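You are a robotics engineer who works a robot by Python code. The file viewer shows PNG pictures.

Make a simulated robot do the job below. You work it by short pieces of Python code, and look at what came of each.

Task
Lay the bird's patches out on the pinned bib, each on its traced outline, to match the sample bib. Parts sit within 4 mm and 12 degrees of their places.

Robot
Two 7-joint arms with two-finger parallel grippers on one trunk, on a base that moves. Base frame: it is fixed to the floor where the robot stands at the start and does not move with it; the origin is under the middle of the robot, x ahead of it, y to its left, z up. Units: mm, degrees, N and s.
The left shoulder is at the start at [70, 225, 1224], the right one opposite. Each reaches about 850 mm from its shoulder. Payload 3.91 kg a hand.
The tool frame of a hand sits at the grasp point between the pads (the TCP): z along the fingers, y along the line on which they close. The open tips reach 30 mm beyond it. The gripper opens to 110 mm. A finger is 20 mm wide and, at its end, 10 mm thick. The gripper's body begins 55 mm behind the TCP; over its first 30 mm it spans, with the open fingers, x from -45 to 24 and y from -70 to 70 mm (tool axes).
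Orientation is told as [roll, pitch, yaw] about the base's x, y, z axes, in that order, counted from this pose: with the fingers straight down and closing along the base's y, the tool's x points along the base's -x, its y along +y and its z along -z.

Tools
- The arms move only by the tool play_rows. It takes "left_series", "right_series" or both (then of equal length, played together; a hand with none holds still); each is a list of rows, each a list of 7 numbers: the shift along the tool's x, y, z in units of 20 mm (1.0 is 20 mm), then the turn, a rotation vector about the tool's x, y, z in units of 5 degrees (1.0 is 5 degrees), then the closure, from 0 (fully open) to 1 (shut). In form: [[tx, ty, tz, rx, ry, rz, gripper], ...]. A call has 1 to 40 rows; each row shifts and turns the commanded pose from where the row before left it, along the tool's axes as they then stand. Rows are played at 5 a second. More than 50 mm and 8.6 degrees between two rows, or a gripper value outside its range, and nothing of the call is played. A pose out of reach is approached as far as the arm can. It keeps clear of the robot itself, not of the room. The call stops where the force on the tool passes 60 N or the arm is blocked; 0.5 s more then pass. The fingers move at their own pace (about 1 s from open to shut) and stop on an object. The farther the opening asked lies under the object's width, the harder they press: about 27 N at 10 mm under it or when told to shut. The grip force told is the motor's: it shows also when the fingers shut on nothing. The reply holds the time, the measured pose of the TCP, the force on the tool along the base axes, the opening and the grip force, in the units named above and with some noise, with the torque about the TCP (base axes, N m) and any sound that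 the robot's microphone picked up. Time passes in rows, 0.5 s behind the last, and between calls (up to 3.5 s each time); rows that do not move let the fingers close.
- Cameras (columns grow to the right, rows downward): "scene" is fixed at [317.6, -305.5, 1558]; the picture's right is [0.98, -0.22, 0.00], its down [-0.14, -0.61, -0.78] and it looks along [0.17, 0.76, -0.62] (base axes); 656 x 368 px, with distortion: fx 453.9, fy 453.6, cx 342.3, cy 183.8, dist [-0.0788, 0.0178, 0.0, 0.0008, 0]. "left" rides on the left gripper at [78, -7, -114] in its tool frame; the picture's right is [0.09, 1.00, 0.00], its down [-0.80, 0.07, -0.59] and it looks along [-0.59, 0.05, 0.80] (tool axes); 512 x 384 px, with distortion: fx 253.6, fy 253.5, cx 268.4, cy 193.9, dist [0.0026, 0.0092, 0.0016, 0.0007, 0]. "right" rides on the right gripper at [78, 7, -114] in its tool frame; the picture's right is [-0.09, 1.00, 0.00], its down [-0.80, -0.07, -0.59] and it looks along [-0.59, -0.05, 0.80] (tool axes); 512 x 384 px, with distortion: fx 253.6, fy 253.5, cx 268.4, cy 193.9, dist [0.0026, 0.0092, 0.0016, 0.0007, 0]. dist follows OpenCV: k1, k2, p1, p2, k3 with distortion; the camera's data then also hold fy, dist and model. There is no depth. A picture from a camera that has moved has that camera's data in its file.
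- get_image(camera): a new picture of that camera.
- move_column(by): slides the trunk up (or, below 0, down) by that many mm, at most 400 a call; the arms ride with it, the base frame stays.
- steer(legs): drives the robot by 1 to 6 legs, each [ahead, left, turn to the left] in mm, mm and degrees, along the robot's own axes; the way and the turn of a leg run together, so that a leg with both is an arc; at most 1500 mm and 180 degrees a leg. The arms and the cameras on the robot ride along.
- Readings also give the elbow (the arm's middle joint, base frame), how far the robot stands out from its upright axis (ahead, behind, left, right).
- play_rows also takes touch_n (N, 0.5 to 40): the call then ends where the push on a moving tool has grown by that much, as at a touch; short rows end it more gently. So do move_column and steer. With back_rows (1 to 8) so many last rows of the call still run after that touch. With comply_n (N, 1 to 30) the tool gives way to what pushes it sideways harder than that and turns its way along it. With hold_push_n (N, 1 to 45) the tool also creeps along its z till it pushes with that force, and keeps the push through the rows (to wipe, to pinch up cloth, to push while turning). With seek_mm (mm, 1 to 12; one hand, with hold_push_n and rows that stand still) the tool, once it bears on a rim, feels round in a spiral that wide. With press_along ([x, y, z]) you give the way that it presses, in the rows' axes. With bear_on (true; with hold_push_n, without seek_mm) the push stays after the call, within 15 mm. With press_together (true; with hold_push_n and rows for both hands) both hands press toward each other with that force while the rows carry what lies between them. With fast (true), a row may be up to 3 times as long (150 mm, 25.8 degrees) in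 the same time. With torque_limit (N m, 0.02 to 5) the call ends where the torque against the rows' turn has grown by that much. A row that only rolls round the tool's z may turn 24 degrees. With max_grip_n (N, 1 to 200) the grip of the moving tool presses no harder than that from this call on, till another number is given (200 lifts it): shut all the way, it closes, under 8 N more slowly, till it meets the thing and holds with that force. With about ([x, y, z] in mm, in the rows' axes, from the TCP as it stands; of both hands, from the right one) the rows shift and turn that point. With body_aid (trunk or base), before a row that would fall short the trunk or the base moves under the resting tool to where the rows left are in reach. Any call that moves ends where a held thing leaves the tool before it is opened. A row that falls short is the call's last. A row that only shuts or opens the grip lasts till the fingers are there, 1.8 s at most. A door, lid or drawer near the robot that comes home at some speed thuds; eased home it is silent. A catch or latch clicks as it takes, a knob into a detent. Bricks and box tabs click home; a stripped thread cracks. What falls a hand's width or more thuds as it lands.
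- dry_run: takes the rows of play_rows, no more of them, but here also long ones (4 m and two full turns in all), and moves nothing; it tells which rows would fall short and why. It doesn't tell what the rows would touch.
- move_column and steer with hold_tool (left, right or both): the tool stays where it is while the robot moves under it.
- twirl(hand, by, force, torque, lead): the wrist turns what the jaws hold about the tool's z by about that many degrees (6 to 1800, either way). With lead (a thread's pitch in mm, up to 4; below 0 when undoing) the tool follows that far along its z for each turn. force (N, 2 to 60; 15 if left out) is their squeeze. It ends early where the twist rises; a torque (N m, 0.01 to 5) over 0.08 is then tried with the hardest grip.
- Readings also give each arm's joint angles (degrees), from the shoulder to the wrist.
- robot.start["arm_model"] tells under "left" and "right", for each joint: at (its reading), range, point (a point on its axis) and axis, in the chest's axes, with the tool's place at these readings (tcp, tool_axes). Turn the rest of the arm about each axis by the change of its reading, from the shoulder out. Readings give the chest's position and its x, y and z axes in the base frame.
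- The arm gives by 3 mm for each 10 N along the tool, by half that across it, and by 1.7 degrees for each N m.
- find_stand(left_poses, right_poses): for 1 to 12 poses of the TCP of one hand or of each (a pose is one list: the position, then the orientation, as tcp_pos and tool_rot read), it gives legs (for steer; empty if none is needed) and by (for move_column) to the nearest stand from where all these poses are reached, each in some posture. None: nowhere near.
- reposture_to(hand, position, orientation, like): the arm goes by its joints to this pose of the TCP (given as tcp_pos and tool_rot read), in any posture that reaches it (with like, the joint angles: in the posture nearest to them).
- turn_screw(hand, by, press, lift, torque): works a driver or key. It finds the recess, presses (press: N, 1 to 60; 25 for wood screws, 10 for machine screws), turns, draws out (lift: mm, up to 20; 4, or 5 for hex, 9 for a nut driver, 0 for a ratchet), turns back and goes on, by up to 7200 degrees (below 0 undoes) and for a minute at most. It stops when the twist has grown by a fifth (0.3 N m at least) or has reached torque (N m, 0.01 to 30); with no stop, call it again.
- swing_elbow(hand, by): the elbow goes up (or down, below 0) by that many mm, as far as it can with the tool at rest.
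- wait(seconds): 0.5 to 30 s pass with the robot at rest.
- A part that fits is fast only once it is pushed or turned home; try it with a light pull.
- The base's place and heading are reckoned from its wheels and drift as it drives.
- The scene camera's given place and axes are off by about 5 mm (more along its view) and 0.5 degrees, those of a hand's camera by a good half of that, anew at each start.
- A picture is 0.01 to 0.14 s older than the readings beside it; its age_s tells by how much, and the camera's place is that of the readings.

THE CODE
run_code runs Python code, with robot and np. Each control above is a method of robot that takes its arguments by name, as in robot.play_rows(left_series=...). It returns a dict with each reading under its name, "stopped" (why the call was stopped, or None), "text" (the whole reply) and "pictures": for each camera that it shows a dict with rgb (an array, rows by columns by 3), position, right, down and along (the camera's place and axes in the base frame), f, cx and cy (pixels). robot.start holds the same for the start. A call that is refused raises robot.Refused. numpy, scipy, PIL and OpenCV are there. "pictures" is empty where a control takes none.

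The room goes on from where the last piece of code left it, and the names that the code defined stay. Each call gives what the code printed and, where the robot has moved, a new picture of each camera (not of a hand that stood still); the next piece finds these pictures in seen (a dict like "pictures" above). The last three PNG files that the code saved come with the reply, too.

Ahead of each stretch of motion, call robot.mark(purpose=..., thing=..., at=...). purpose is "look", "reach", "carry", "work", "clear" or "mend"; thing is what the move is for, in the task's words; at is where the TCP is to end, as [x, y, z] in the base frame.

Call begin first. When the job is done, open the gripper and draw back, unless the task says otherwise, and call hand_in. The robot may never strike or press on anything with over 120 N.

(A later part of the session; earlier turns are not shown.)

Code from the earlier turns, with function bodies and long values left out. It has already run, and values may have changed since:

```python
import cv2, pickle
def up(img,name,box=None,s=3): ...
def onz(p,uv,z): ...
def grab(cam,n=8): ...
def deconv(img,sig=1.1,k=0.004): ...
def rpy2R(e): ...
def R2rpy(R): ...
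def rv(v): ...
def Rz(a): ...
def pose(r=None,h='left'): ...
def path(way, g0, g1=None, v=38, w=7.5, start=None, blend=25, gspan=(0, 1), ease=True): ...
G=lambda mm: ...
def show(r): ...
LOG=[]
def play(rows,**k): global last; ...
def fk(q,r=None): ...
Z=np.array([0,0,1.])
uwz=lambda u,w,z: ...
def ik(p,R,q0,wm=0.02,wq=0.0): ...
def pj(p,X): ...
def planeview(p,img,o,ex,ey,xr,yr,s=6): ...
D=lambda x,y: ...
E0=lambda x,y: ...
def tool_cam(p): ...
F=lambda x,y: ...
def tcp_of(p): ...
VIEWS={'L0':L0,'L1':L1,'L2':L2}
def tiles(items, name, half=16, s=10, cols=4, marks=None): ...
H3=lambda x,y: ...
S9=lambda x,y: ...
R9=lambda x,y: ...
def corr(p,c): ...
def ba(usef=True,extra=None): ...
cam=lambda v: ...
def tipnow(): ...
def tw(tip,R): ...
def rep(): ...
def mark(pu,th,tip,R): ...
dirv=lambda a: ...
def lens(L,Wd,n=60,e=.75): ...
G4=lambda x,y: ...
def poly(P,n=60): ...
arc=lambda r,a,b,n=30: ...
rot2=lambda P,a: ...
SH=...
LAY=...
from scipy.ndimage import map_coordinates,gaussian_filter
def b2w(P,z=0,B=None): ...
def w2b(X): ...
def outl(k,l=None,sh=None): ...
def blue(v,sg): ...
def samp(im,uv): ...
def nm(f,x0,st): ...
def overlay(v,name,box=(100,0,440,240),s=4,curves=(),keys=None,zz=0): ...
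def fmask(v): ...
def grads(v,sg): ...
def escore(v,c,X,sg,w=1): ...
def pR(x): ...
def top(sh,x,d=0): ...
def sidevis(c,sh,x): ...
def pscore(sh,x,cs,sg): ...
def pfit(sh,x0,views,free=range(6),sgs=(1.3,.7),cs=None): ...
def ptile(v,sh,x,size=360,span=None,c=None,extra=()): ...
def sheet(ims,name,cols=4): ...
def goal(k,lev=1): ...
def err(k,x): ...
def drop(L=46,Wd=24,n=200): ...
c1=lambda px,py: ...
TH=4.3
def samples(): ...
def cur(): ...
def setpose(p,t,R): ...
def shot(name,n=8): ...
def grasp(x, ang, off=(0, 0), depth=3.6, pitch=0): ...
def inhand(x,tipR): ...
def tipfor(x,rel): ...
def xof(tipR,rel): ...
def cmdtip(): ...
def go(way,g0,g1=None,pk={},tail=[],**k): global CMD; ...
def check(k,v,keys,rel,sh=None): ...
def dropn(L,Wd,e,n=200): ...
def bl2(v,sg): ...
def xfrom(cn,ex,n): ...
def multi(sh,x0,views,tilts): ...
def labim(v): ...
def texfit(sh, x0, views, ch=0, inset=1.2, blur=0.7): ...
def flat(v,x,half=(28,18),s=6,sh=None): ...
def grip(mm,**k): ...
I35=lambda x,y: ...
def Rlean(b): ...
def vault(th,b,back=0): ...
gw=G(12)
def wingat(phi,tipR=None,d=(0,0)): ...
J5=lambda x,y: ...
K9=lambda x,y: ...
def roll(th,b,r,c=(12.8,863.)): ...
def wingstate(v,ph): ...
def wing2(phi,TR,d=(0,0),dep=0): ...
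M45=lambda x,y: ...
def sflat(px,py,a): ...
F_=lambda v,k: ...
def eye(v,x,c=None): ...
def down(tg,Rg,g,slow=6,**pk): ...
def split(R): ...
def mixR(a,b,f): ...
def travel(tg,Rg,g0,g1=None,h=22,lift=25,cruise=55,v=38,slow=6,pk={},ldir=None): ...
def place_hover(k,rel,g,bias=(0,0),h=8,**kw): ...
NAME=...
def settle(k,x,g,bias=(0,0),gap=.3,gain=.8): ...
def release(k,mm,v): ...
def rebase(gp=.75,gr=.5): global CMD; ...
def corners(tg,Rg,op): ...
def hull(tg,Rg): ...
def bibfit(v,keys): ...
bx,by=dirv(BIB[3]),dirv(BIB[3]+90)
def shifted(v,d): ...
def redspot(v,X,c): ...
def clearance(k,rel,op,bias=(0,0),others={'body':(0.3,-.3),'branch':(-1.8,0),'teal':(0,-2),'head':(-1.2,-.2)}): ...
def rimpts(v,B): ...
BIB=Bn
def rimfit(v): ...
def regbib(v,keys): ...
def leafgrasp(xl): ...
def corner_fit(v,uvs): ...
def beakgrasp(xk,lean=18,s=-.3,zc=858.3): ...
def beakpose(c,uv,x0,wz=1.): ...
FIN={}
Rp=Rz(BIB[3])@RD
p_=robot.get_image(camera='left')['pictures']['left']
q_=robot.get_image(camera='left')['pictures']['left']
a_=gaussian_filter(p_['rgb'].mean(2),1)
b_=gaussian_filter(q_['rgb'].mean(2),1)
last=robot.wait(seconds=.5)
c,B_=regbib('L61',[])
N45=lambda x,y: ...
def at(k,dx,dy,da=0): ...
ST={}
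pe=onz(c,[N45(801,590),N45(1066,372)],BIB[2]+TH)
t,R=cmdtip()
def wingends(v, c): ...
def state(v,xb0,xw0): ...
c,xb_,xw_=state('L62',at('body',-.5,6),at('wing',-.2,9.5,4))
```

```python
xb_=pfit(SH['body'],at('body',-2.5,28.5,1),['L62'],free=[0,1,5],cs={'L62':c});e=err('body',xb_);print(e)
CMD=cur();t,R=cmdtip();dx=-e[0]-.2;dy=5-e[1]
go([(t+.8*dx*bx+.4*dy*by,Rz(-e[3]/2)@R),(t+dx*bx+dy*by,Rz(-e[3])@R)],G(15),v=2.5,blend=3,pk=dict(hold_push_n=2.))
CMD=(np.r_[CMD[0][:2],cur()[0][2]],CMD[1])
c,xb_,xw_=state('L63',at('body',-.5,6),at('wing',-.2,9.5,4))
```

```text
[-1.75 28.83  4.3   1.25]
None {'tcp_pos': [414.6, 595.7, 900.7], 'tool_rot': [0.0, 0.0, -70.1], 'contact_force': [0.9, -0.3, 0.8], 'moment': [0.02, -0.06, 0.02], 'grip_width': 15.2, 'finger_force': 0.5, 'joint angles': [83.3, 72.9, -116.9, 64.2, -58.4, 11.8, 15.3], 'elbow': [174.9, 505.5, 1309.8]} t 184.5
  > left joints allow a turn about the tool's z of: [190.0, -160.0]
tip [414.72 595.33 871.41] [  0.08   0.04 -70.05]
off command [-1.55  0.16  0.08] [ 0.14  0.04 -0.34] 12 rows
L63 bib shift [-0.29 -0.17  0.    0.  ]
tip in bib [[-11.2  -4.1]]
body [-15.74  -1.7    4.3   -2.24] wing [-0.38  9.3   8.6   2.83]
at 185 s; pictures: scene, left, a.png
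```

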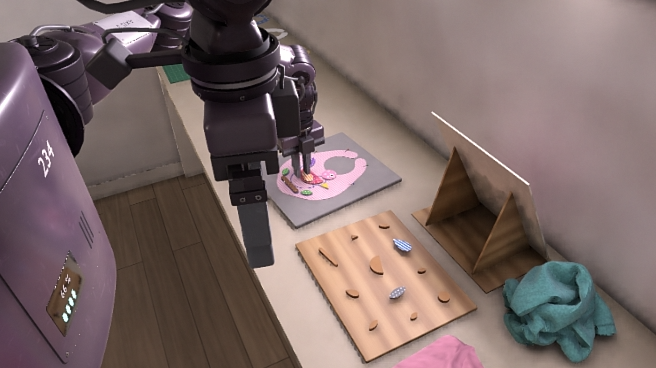

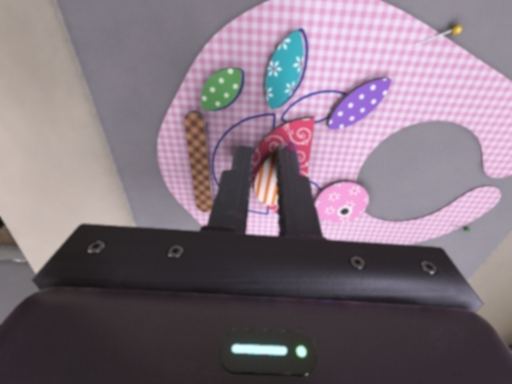

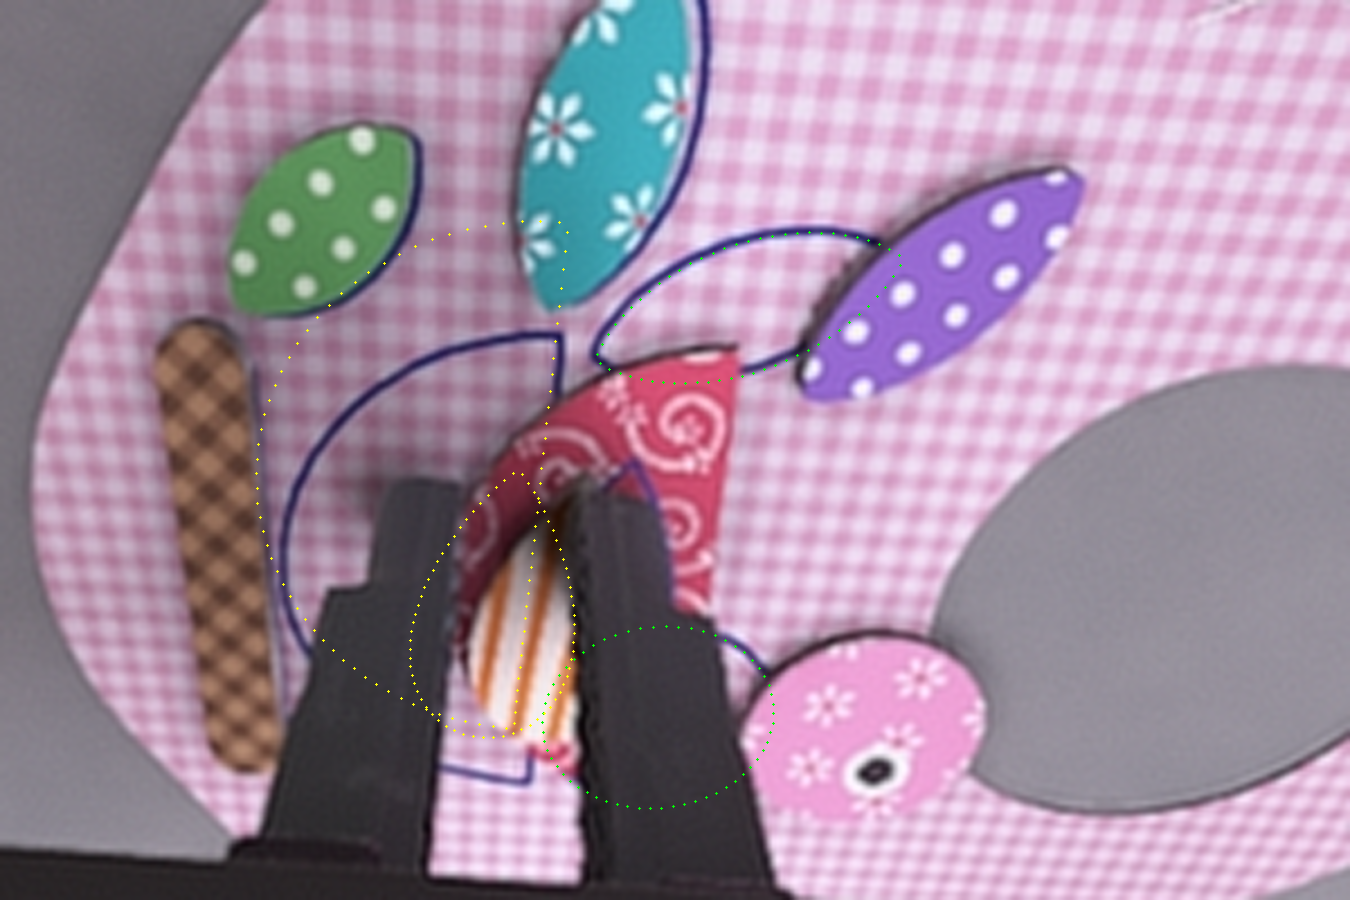

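```python
xb_=pfit(SH['body'],at('body',-1.5,24,1),['L63'],free=[0,1,5],cs={'L63':c});print('body',err('body',xb_))
xh=pfit(SH['head'],at('head',1,30),['L63'],free=[0,1],cs={'L63':c},sgs=(2,1.2,.7));xh[5]=eye('L63',xh,c)[0];print('head',err('head',xh))
rebase(.7);t,R=cmdtip();tq=b2w([-7,err('body',xb_)[1]+17+3.5],1.3)[0];mark('mend','body patch',b2w([-6,17],1.3)[0],Rp)
go([(t+14*Z,R),(tq+22*Z,Rp),(tq+13*Z,Rp)],G(15),v=12,blend=8,tail=[((tq+9*Z,Rp),2.)])
shot('L64',10);c,B_=regbib('L64',[]);t,R=tipnow();print('tip in bib',w2b(t-(B_-BIB)[:3]).round(1))
xb_=pfit(SH['body'],xb_,['L64'],free=[0,1,5],cs={'L64':c});print('body',err('body',xb_))
overlay('L64','a.png',(90,20,390,240),4.5,curves=[top(SH['body'],xb_)+(B_-BIB)[:3],top(SH['head'],xh)+(B_-BIB)[:3]],keys=['purple']);
```

```text
body [-1.31 25.51  4.3   3.73]
head [-2.21 32.96  4.3  -1.7 ]
None {'tcp_pos': [460.7, 610.3, 901.9], 'tool_rot': [0.0, 0.3, -68.6], 'contact_force': [0.3, 0.1, 0.0], 'moment': [-0.01, -0.02, 0.02], 'grip_width': 15.1, 'finger_force': 0.1, 'joint angles': [80.2, 60.9, -116.4, 45.6, -60.1, 19.5, 12.7], 'elbow': [230.1, 480.1, 1292.1]} t 187.0
  > left joints allow a turn about the tool's z of: [200.0, -180.0]
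tip [461.67 610.66 872.91] [  0.     0.33 -68.55]
off command [-1.48  0.5  -1.59] [ 0.31  0.12 -0.26] 11 rows
L64 bib shift [ 0.5 -0.6  0.   0. ]
tip in bib [[-8.8 44.6]]
body [-1.16 24.45  4.3   1.96]
at 187 s; pictures: scene, left, a.png
```

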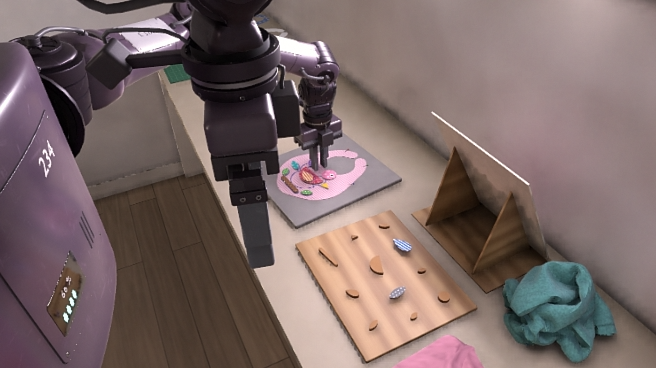

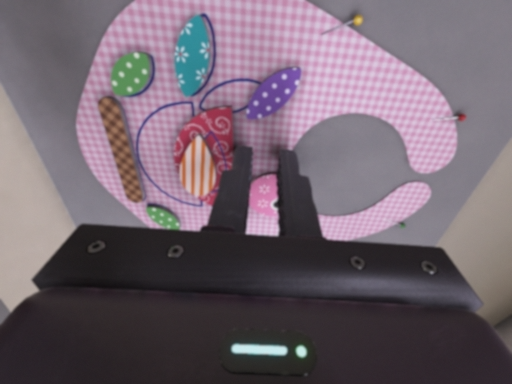

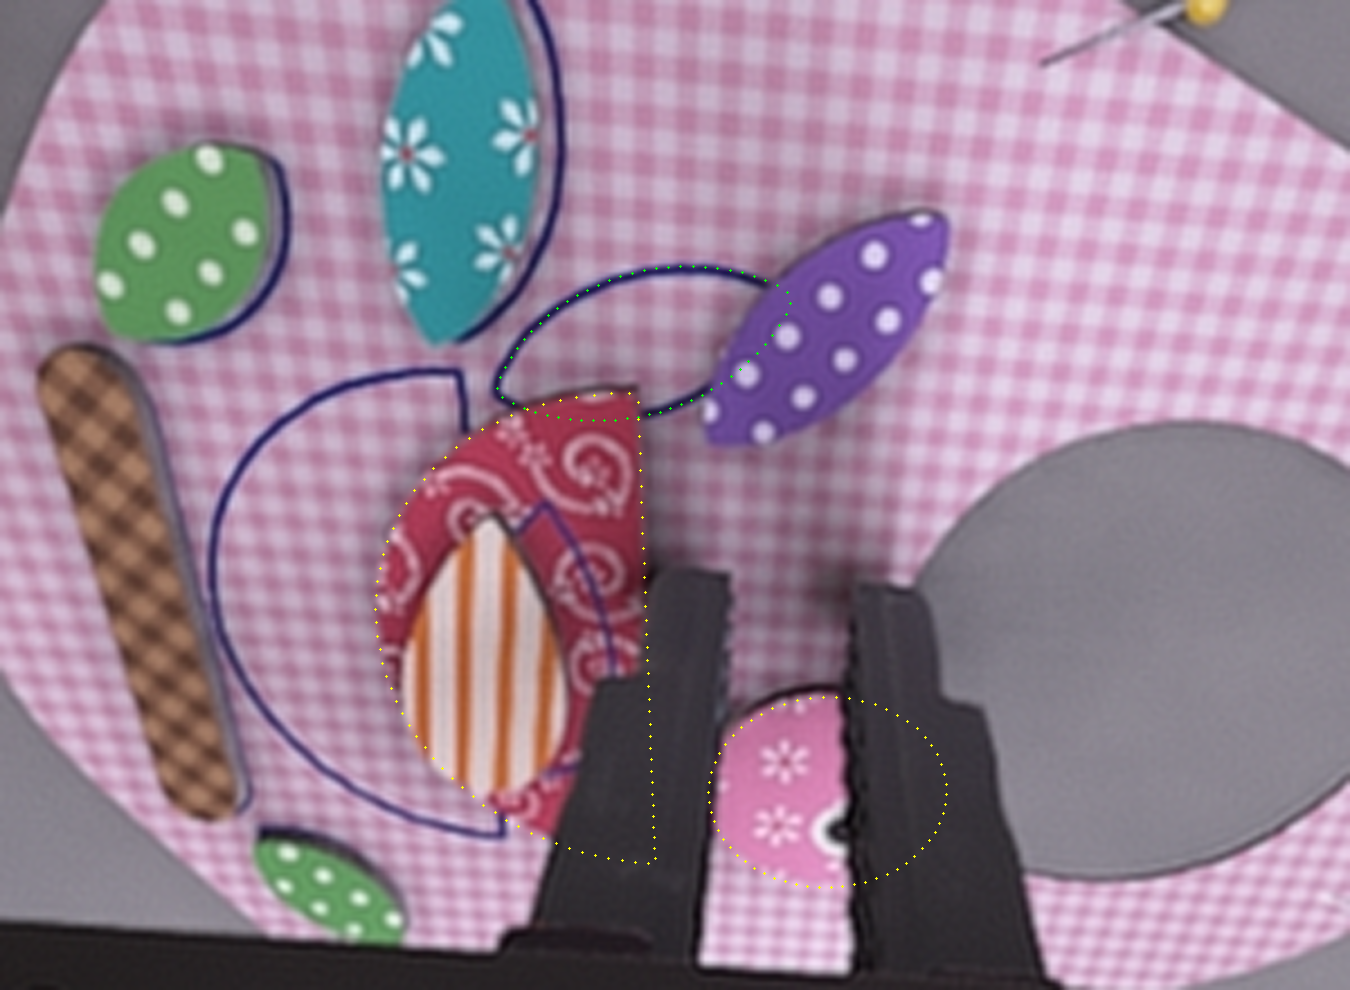

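```python
t,R=cmdtip();a=t-7.3*Z-1.0*by
go([(a,R),(a+1.3*bx-1.8*by,R),(a+2.5*bx-22*by,R)],G(15),v=2.8,blend=1,pk=dict(touch_n=3.))
shot('L65',10);c,B_=regbib('L65',[]);t,R=tipnow();tb_=w2b(t-(B_-BIB)[:3])[0];print('tip in bib',tb_.round(1))
xb_=pfit(SH['body'],at('body',-.3,tb_[1]-17),['L65'],free=[0,1,5],cs={'L65':c});print('body',err('body',xb_))
overlay('L65','a.png',(90,20,390,240),4.5,curves=[top(SH['body'],xb_)+(B_-BIB)[:3]],keys=['purple','head']);
```

```text
None {'tcp_pos': [443.0, 598.9, 896.5], 'tool_rot': [0.0, 0.3, -68.5], 'contact_force': [-0.3, -0.1, -0.3], 'moment': [-0.05, -0.01, 0.03], 'grip_width': 15.1, 'finger_force': 0.0, 'joint angles': [79.9, 66.1, -114.5, 54.7, -59.0, 14.8, 15.2], 'elbow': [201.6, 494.3, 1296.6]} t 189.9
  > left joints allow a turn about the tool's z of: [200.0, -170.0]
tip [442.92 598.92 866.62] [  0.01   0.28 -68.47]
off command [ 0.22 -0.4  -0.58] [ 0.26  0.09 -0.18] 13 rows
L65 bib shift [ 0.12 -0.92  0.    0.  ]
tip in bib [-4.9 23.3]
body [ 0.4   4.05  4.3  -1.81]
at 190 s; pictures: scene, left, a.png
```

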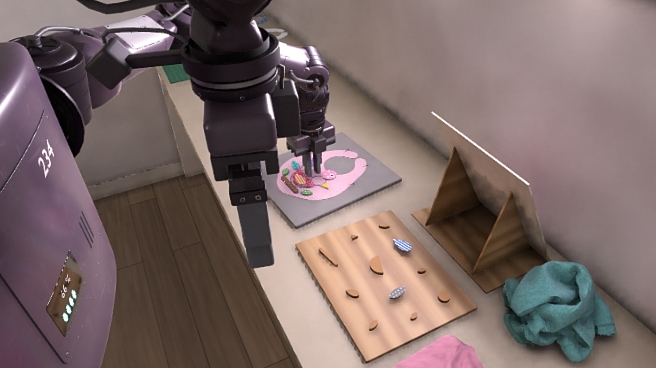

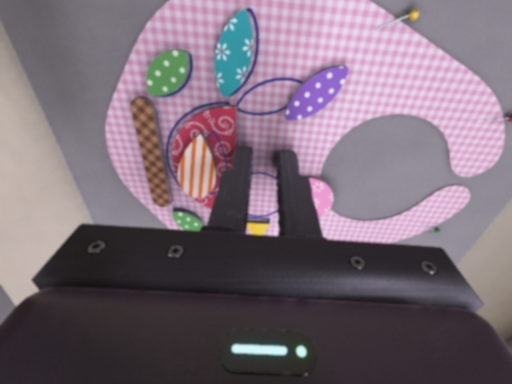

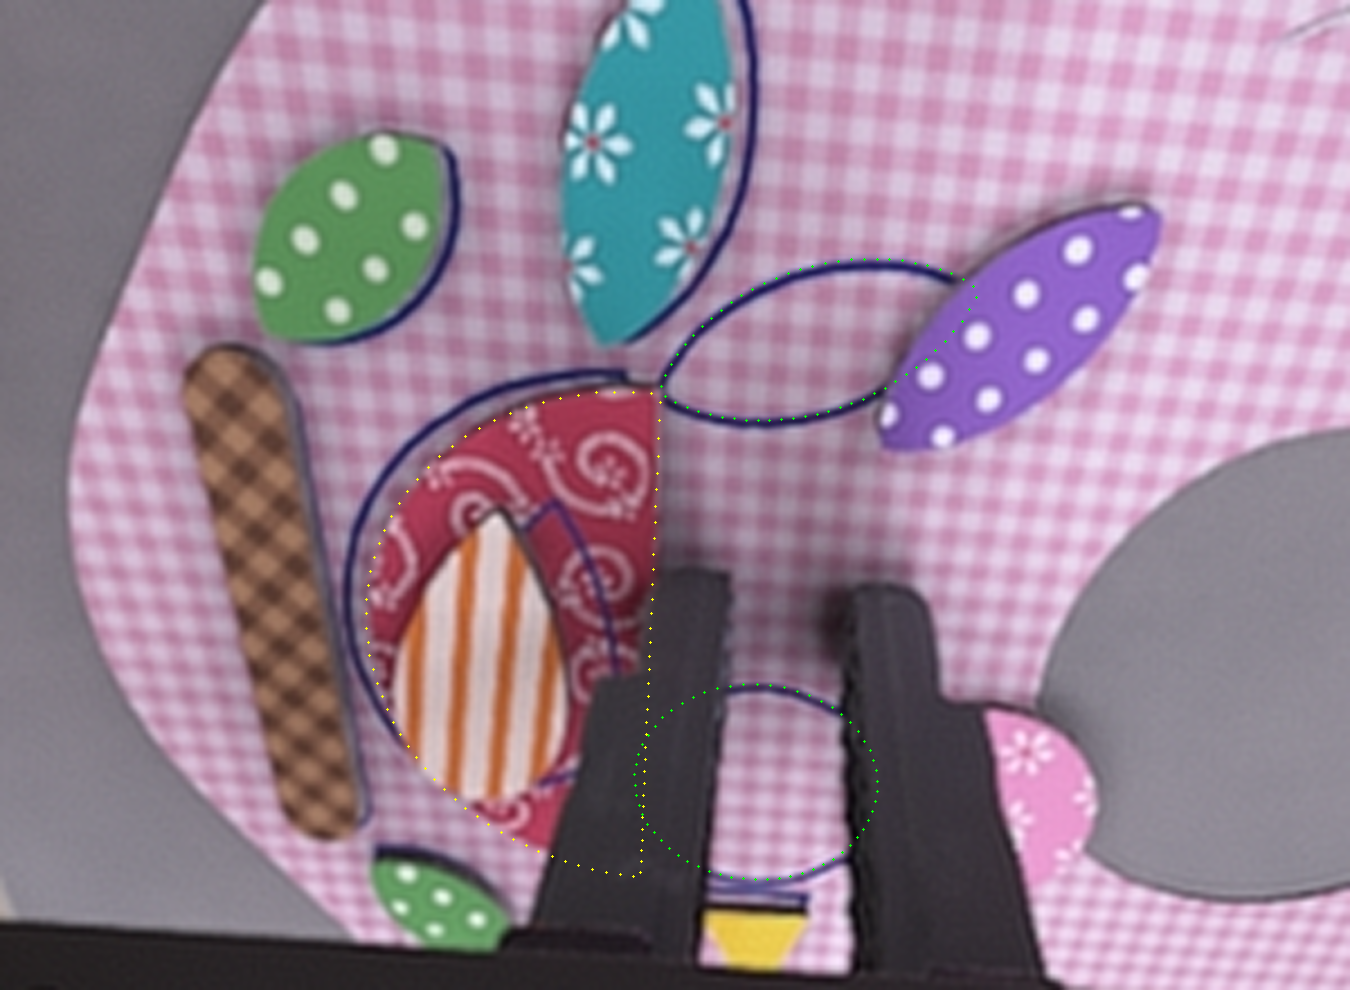

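```python
t,R=cmdtip();go([(t-4.2*by,R)],G(15),v=1.5,pk=dict(touch_n=3.))
c,xb_,xw_=state('L66',at('body',.4,0,-1.8),at('wing',.5,-7.5,3))
if abs(err('body',xb_)[1])<1.2:
    rebase(.6);t,R=cmdtip();tg,Rg=grasp(xw_,90,(5,0),3.0);mark('mend','wing patch',tg,Rg)
    go([(t+1.5*by+4*Z,R),(t+1.5*by+24*Z,R),(tg+22*Z,Rg),(tg+15*Z,Rg)],G(15),G(34),v=12,blend=8,gspan=(.35,.6),tail=[((tg+11*Z,Rg),2.)])
    c,xb_,xw_=state('L67',xb_,xw_)
```

```text
None {'tcp_pos': [439.5, 595.9, 894.7], 'tool_rot': [0.0, 0.3, -68.6], 'contact_force': [0.5, -0.1, -0.2], 'moment': [0.04, 0.0, 0.02], 'grip_width': 15.1, 'finger_force': 0.0, 'joint angles': [80.0, 67.1, -114.2, 56.5, -59.1, 14.0, 15.6], 'elbow': [199.2, 492.7, 1296.1]} t 191.3
  > left joints allow a turn about the tool's z of: [200.0, -170.0]
tip [439.48 595.66 865.58] [ -0.01   0.24 -68.58]
off command [ 0.68 -2.11 -1.62] [ 0.22  0.1  -0.29] 5 rows
L66 bib shift [ 0.59 -0.89  0.    0.  ]
tip in bib [[-3.3 18.4]]
body [ 0.04  0.48  4.3  -0.13] wing [ 0.56 -7.49  8.6   4.76]
None {'tcp_pos': [403.1, 574.3, 909.8], 'tool_rot': [-0.3, -0.2, -71.2], 'contact_force': [0.1, 0.0, 0.0], 'moment': [0.01, 0.0, -0.01], 'grip_width': 33.5, 'finger_force': 0.0, 'joint angles': [82.7, 77.2, -112.5, 72.0, -61.3, 7.4, 15.7], 'elbow': [153.4, 512.6, 1309.6]} t 193.9
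  > left joints allow a turn about the tool's z of: [190.0, -160.0]
tip [402.65 574.33 880.72] [ -0.3   -0.2  -71.22]
off command [-0.03  0.9  -0.08] [-0.29  0.22  0.12] 11 rows
L67 bib shift [ 0.92 -1.02  0.    0.  ]
tip in bib [[  2.6 -23.9]]
body [-0.19  0.57  4.3  -0.58] wing [ 1.62 -6.    8.6   6.84]
at 194 s; pictures: scene, left, a.png
```

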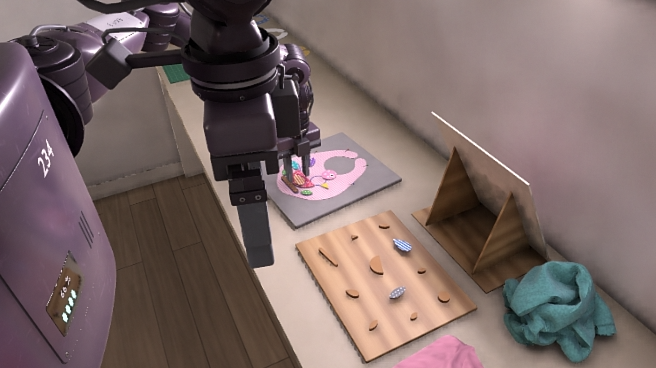

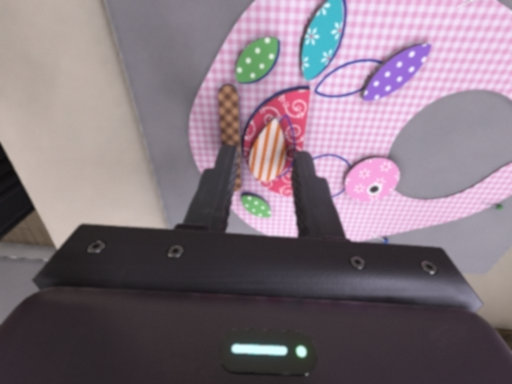

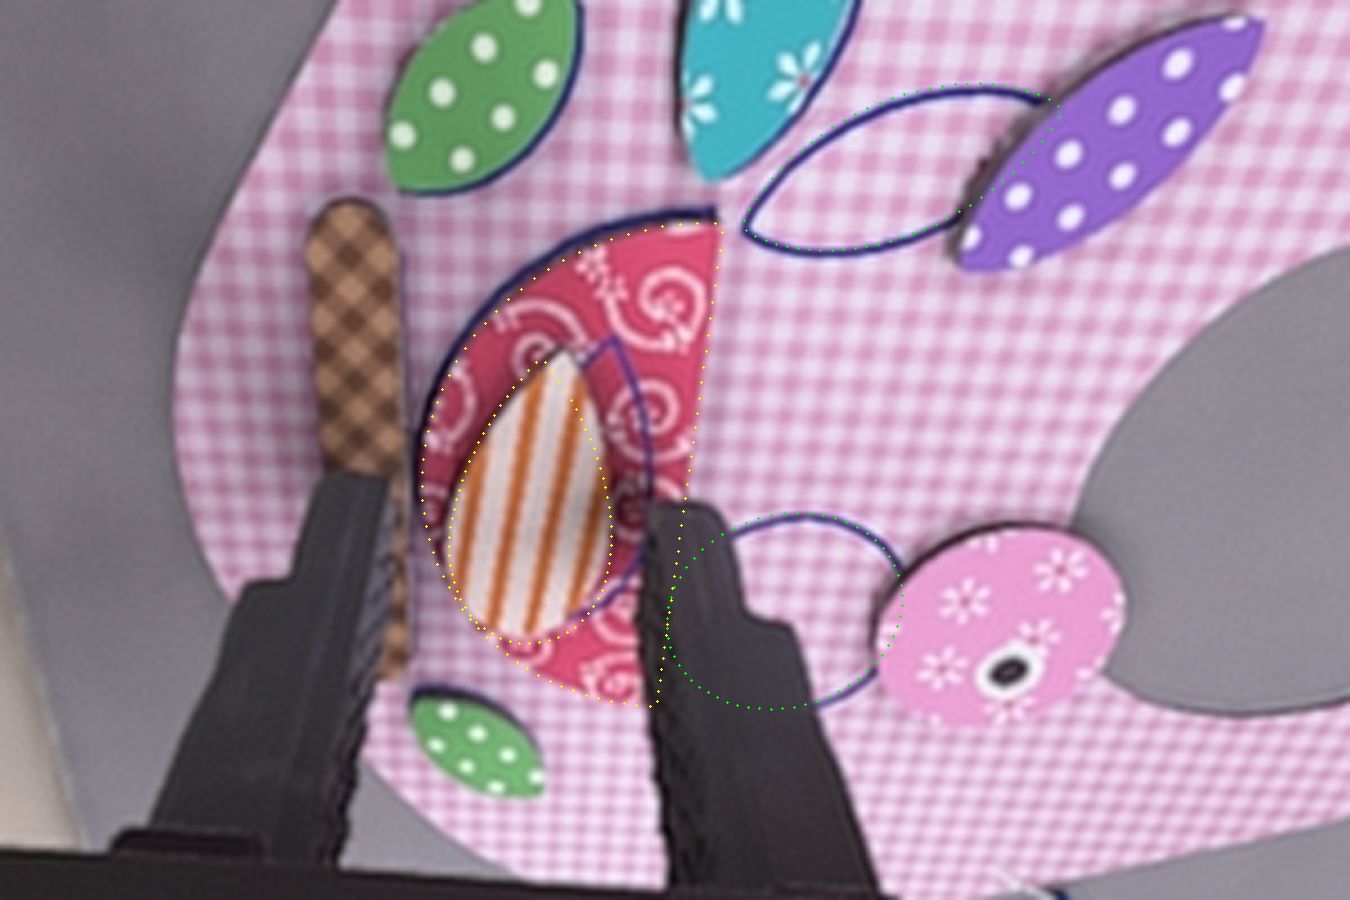

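```python
O45=lambda x,y:(150+(x+.5)/4.5-.5,40+(y+.5)/4.5-.5)
a,b=onz(cam('L67'),[O45(564,345),O45(516,641)],872.2);print(np.linalg.norm(a-b))
xw_=np.r_[(a+b)/2,0,0,np.degrees(np.arctan2(*(b-a)[1::-1]))];print(xw_.round(1))
rebase(.7);tg,Rg=grasp(xw_,90,(5.5,0),3.0)
go([(tg+6*Z,Rg),(tg,Rg)],G(34),v=2.2,blend=2,pk=dict(touch_n=1.5));print(tg.round(1))
shot('L68',6);overlay('L68','a.png',(190,80,340,220),7,curves=[top(SH['wing'],xw_)],keys=[]);
```

```text
48.023532319582436
[404.2 577.8 872.2   0.    0.  -74.4]
None {'tcp_pos': [405.5, 574.5, 898.7], 'tool_rot': [0.1, -0.3, -74.2], 'contact_force': [0.1, -0.1, 1.1], 'moment': [0.0, -0.02, 0.0], 'grip_width': 33.5, 'finger_force': 0.0, 'joint angles': [81.1, 75.8, -113.0, 70.7, -58.9, 8.0, 13.4], 'elbow': [159.8, 509.8, 1305.7]} t 195.7
  > left joints allow a turn about the tool's z of: [190.0, -160.0]
tip [405.97 574.55 868.93] [  0.1   -0.27 -74.12]
off command [ 0.25  2.08 -0.27] [-0.23 -0.17  0.24] 8 rows
[405.7 572.5 869.2]
at 196 s; pictures: scene, left, a.png
```

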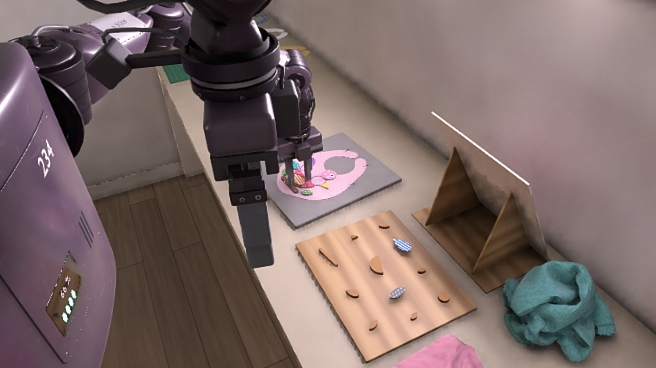

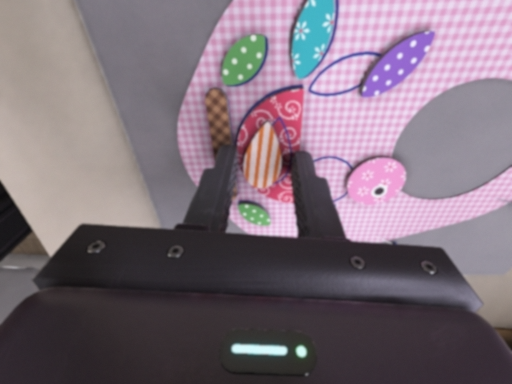

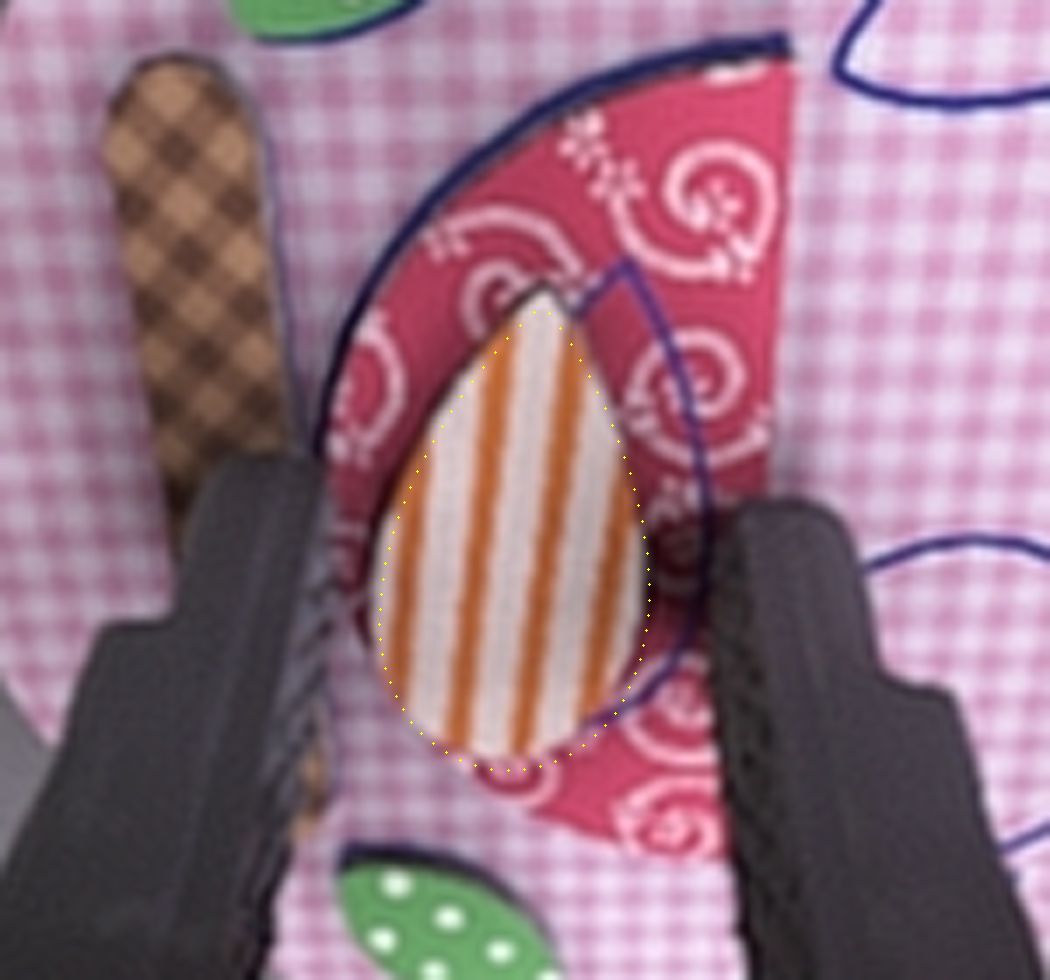

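```python
t,R=cmdtip();play([[0,-.7/20,-.6/20,0,0,0,G(34)]]+[[0,0,0,0,0,0,G(34)]]*2);CMD=tw(t+R@[0,-.7,-.6],R)
if abs(last['mean force'][2])<.6:
    grip(12,max_grip_n=6);shot('L69',8);c,B_=regbib('L69',[]);rep()
    for k in('body','branch'):print(k,err(k,pfit(SH[k],at(k,-1 if k=='branch' else 0,.3),['L69'],free=[0,1,5],cs={'L69':c})))
    overlay('L69','a.png',(190,80,340,220),7,keys=[])
```

```text
None {'tcp_pos': [404.3, 574.2, 900.6], 'tool_rot': [0.1, -0.3, -74.2], 'contact_force': [0.1, 0.0, -0.5], 'mean force': [-0.04, -0.15, -0.24], 'moment': [0.0, 0.04, 0.03], 'grip_width': 33.5, 'finger_force': 0.0, 'joint angles': [81.2, 76.2, -112.8, 71.2, -59.1, 7.7, 13.4], 'elbow': [156.6, 510.2, 1307.9]} t 196.4
  > left joints allow a turn about the tool's z of: [190.0, -160.0]
Traceback (most recent call last):
  File "code90", line 3, in <module>
    if abs(last['mean force'][2])<.6:
           ~~~~^^^^^^^^^^^^^^
KeyError: 'mean force'
at 196 s; pictures: scene
```

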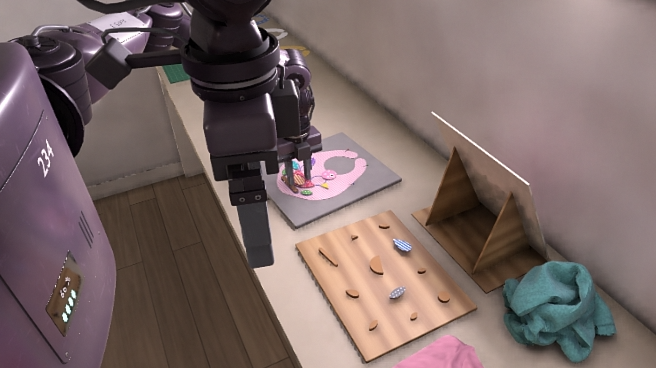

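```python
grip(12,max_grip_n=6);shot('L69',8);c,B_=regbib('L69',[]);rep()
for k in('body','branch'):print(k,err(k,pfit(SH[k],at(k,-1 if k=='branch' else 0,.3),['L69'],free=[0,1,5],cs={'L69':c})))
overlay('L69','a.png',(190,80,340,220),7,keys=[]);
```

```text
None {'tcp_pos': [404.2, 574.1, 900.5], 'tool_rot': [0.0, 0.0, -74.2], 'contact_force': [-0.2, 0.0, 0.6], 'mean force': [0.02, -0.08, 0.25], 'moment': [0.03, 0.01, -0.02], 'grip_width': 22.6, 'finger_force': 7.3, 'joint angles': [81.2, 76.0, -112.8, 71.2, -59.3, 7.5, 13.5], 'elbow': [158.0, 513.2, 1307.5]} t 197.8
  > left joints allow a turn about the tool's z of: [190.0, -160.0]
L69 bib shift [ 0.03 -0.47  0.    0.  ]
tip [404.42 573.71 870.9 ] [  0.     0.   -74.17]
body [-0.04  0.91  4.3  -0.35]
branch [-1.59  0.33  4.3  -0.1 ]
at 198 s; pictures: scene, left, a.png
```

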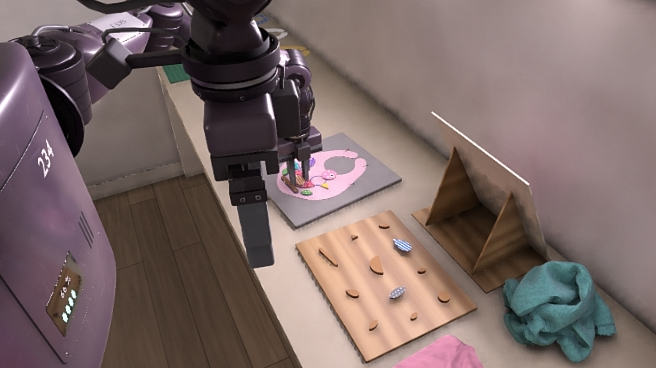

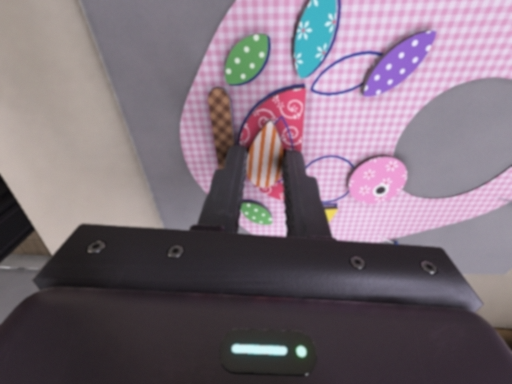

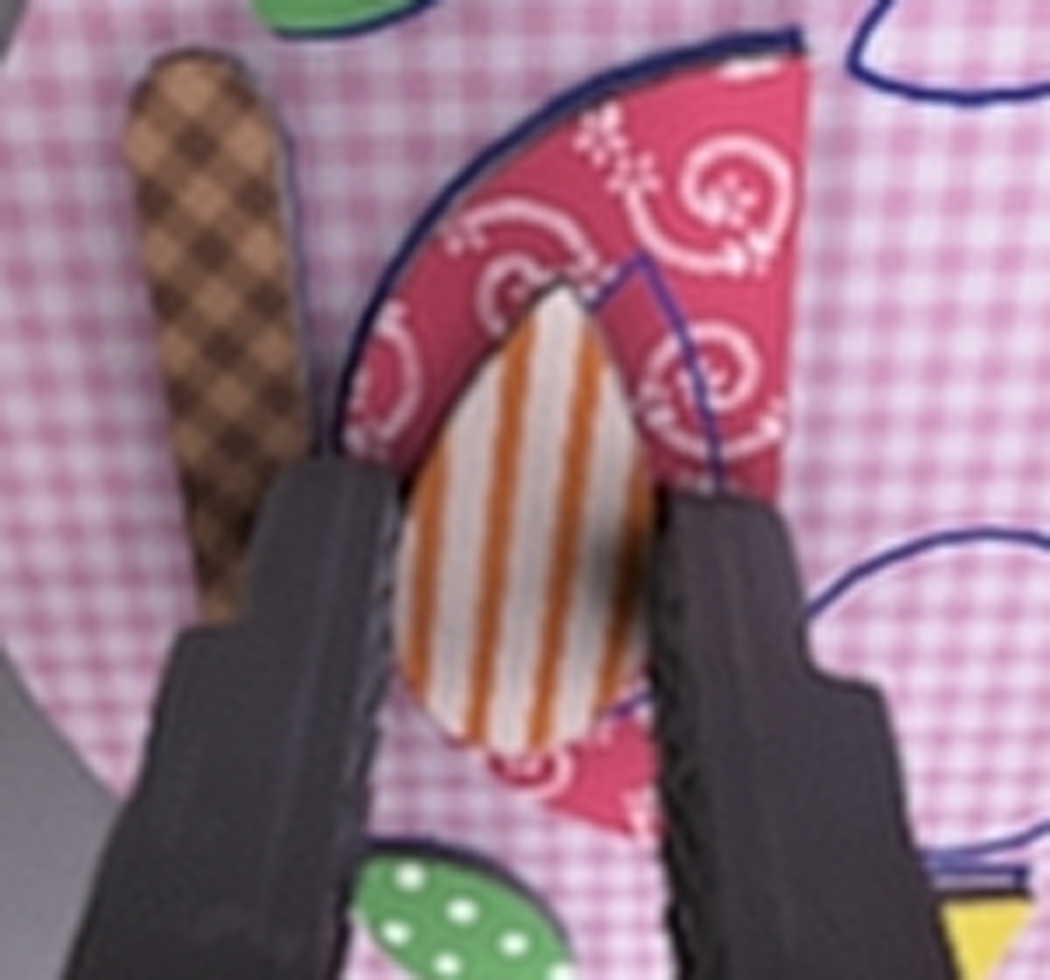

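```python
Q7=lambda x,y:(190+(x+.5)/7-.5,80+(y+.5)/7-.5)
def wingx(c,z,uv=((568,286),(512,757))):
    a,b=onz(c,[Q7(*uv[0]),Q7(*uv[1])],z);return np.r_[(a+b)/2,0,0,np.degrees(np.arctan2(*(b-a)[1::-1]))]
xw_=wingx(c,872.6);e=err('wing',xw_);print(e);relw=inhand(wingx(cam('L69'),872.6),tipnow())
t,R=cmdtip();Rn=Rz(-e[3])@R;tn=t+R@relw[0]-e[0]*bx+(.3-e[1])*by-Rn@relw[0];mark('mend','wing patch',tn,Rn)
go([(t+3*Z,R),(tn+3*Z,Rn),(tn+.5*Z,Rn)],gw,v=2.2,blend=1.5,pk=dict(touch_n=2.))
shot('L70',8);c,B_=regbib('L70',[]);xp=xof(tipnow(),relw);overlay('L70','a.png',(190,80,340,220),7,curves=[top(SH['wing'],xp)],keys=['head','purple']);xp[:3]-=(B_-BIB)[:3];print('wing',err('wing',xp),'body',err('body',pfit(SH['body'],at('body',0,.6),['L70'],free=[0,1,5],cs={'L70':c})))
ST['purple']=pfit(SH['tail'],ST['purple'],['L70'],free=[0,1,5],cs={'L70':c});ST['head']=pfit(SH['head'],xh,['L70'],free=[0,1],cs={'L70':c});ST['head'][5]=eye('L70',ST['head'],c)[0]
for k in('purple','head'):print(k,err(k,ST[k]))
def clearance(k,rel,op,bias=(0,0),th=11,others={}):
    gl=goal(k);gl[:3]+=bias[0]*bx+bias[1]*by;tp,Rp=tipfor(gl,rel);P=w2b(np.array([tp+Rp@[a,s*b,0] for s in(-1,1) for a in np.linspace(-10,10,21) for b in np.linspace(op/2,op/2+th,11)]))
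    return {o_:round(min(-cv2.pointPolygonTest((outl(o_)+d).astype('f4'),(float(a),float(b)),True) for a,b in P),1) for o_,d in others.items()}
for off in(4,6,7):print('purple',off,clearance('purple',inhand(ST['purple'],grasp(ST['purple'],270,(off,0))),20.5,others={'teal':(0,-2),'body':(0,.7)}))
for an in(30,35,40):
    for off in(6,7.5):print('head',an,off,[clearance('head',inhand(ST['head'],grasp(ST['head'],an,off*dirv(an+90)[:2])),op,(-.3,.8),others={'beak':(1.5,.4),'body':(0,.7),'purple':(0,0)}) for op in(37.3,41.5)])
```

```text
[ 1.2  -4.68  8.4   0.67]
None {'tcp_pos': [408.8, 575.6, 901.2], 'tool_rot': [-0.1, 0.0, -74.7], 'contact_force': [0.3, 0.0, -0.9], 'moment': [0.03, 0.0, 0.0], 'grip_width': 22.6, 'finger_force': 7.4, 'joint angles': [81.1, 75.1, -112.6, 69.5, -59.6, 8.3, 12.4], 'elbow': [164.5, 509.8, 1305.9]} t 199.5
  > left joints allow a turn about the tool's z of: [190.0, -160.0]
tip [408.09 575.87 871.39] [ -0.18  -0.08 -74.64]
off command [-1.08  0.64  1.09] [-0.12  0.15  0.39] 7 rows
L70 bib shift [-0.13 -1.01  0.    0.  ]
wing [ 0.11 -0.08  8.88  0.19] body [ 0.06  0.52  4.3  -0.71]
purple [-4.88 22.93  4.3  24.04]
head [-2.1  33.21  4.3  -1.04]
purple 4 {'teal': -1.9, 'body': 18.8}
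purple 6 {'teal': -0.2, 'body': 20.6}
purple 7 {'teal': 0.6, 'body': 21.6}
head 30 6 [{'beak': -0.1, 'body': 2.0, 'purple': 24.1}, {'beak': -0.0, 'body': 1.0, 'purple': 22.2}]
head 30 7.5 [{'beak': 1.3, 'body': 3.3, 'purple': 23.5}, {'beak': 1.3, 'body': 2.3, 'purple': 21.6}]
head 35 6 [{'beak': 1.9, 'body': 0.0, 'purple': 24.2}, {'beak': 1.9, 'body': -1.2, 'purple': 22.4}]
head 35 7.5 [{'beak': 3.4, 'body': 1.2, 'purple': 23.4}, {'beak': 3.4, 'body': 0.0, 'purple': 21.6}]
head 40 6 [{'beak': 3.9, 'body': -1.8, 'purple': 24.6}, {'beak': 4.0, 'body': -3.2, 'purple': 23.0}]
head 40 7.5 [{'beak': 5.4, 'body': -0.7, 'purple': 23.6}, {'beak': 5.5, 'body': -2.0, 'purple': 22.0}]
at 200 s; pictures: scene, left, a.png
```

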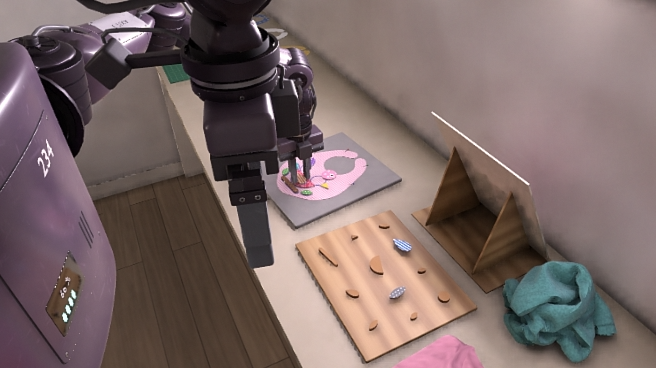

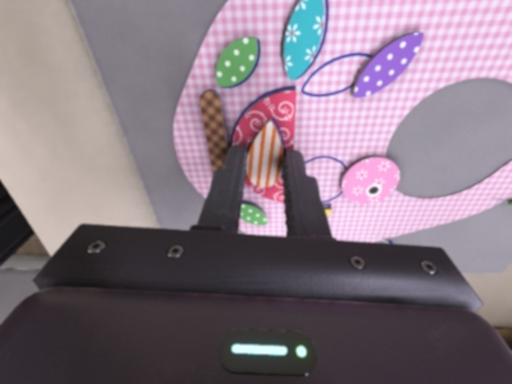

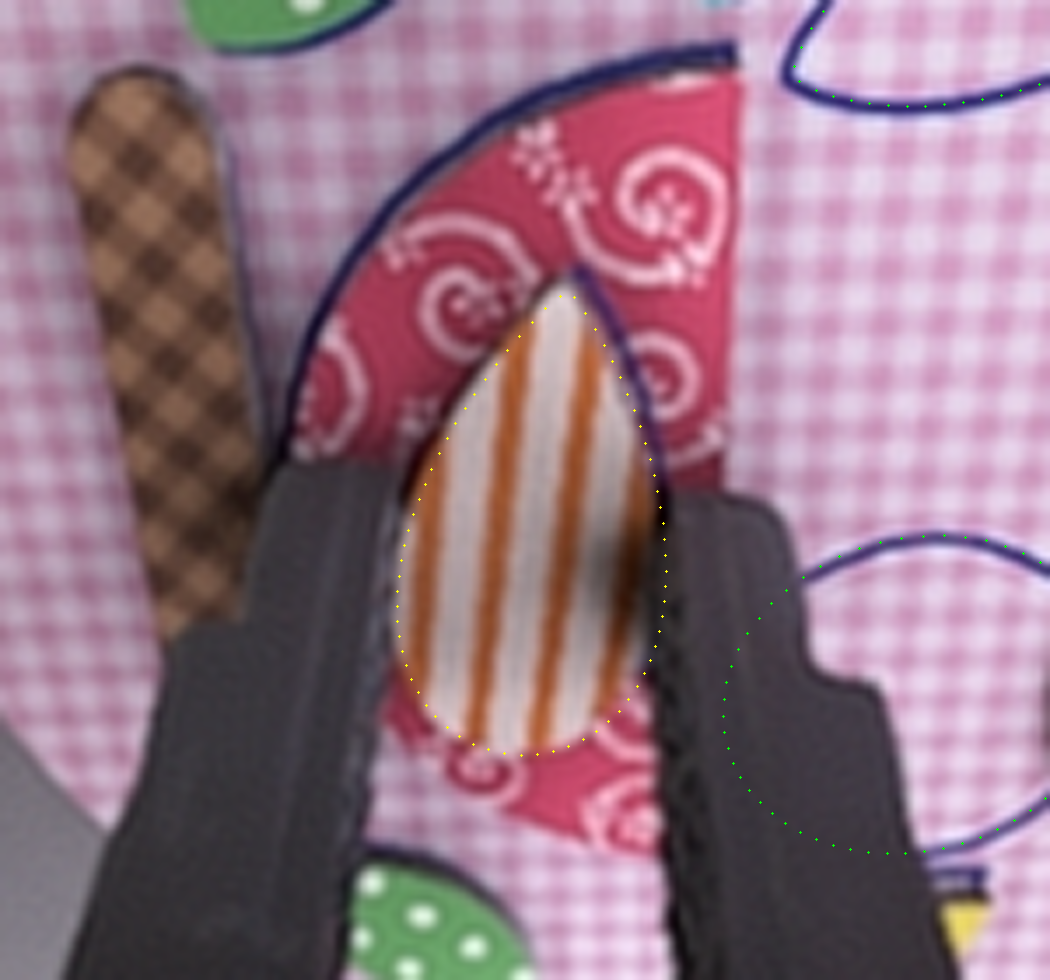

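```python
t,R=cmdtip();mark('clear','wing patch',t+20*Z,R);grip(28,max_grip_n=10);assert last['left_grip_width']>26
rebase(.6);t,R=cmdtip();tg,Rg=grasp(ST['purple'],270,(7,0),3.2);mark('mend',NAME['purple'],tg,Rg)
go([(t+20*Z,R),(tg+30*Z,Rg),(tg+17*Z,Rg)],G(28),v=18,blend=12,tail=[((tg+13*Z,Rg),2.)])
shot('L71');x=pfit(SH['tail'],ST['purple'],['L71'],free=[0,1,5]);print(x.round(1),ST['purple'].round(1))
overlay('L71','a.png',(130,60,430,240),4.5,curves=[top(SH['tail'],x)],keys=['purple','head']);
```

```text
None {'tcp_pos': [409.4, 575.9, 900.4], 'tool_rot': [0.0, 0.3, -74.7], 'contact_force': [0.4, -0.3, -0.7], 'mean force': [0.09, 0.38, 0.15], 'moment': [0.01, 0.0, -0.01], 'grip_width': 27.7, 'finger_force': 0.1, 'joint angles': [81.2, 75.2, -112.6, 69.8, -59.7, 7.7, 12.6], 'elbow': [164.5, 509.8, 1305.9]} t 200.3
  > left joints allow a turn about the tool's z of: [190.0, -160.0]
None {'tcp_pos': [450.1, 656.0, 908.3], 'tool_rot': [0.1, 0.0, -112.5], 'contact_force': [-0.1, -0.2, 0.4], 'moment': [0.03, 0.01, 0.02], 'grip_width': 27.7, 'finger_force': 0.0, 'joint angles': [78.9, 57.0, -123.5, 32.5, -57.8, 30.9, -35.8], 'elbow': [243.0, 469.3, 1284.1]} t 203.0
  > left joints allow a turn about the tool's z of: [150.0, -220.0]
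tip [450.47 655.73 878.84] [   0.15   -0.02 -112.43]
off command [-0.04  0.11  0.54] [-0.08 -0.13 -0.18] 11 rows
[447.6 648.1 868.5   0.    0.   67.9] [447.9 649.1 868.5   0.    0.   67.8]
at 203 s; pictures: scene, left, a.png
```

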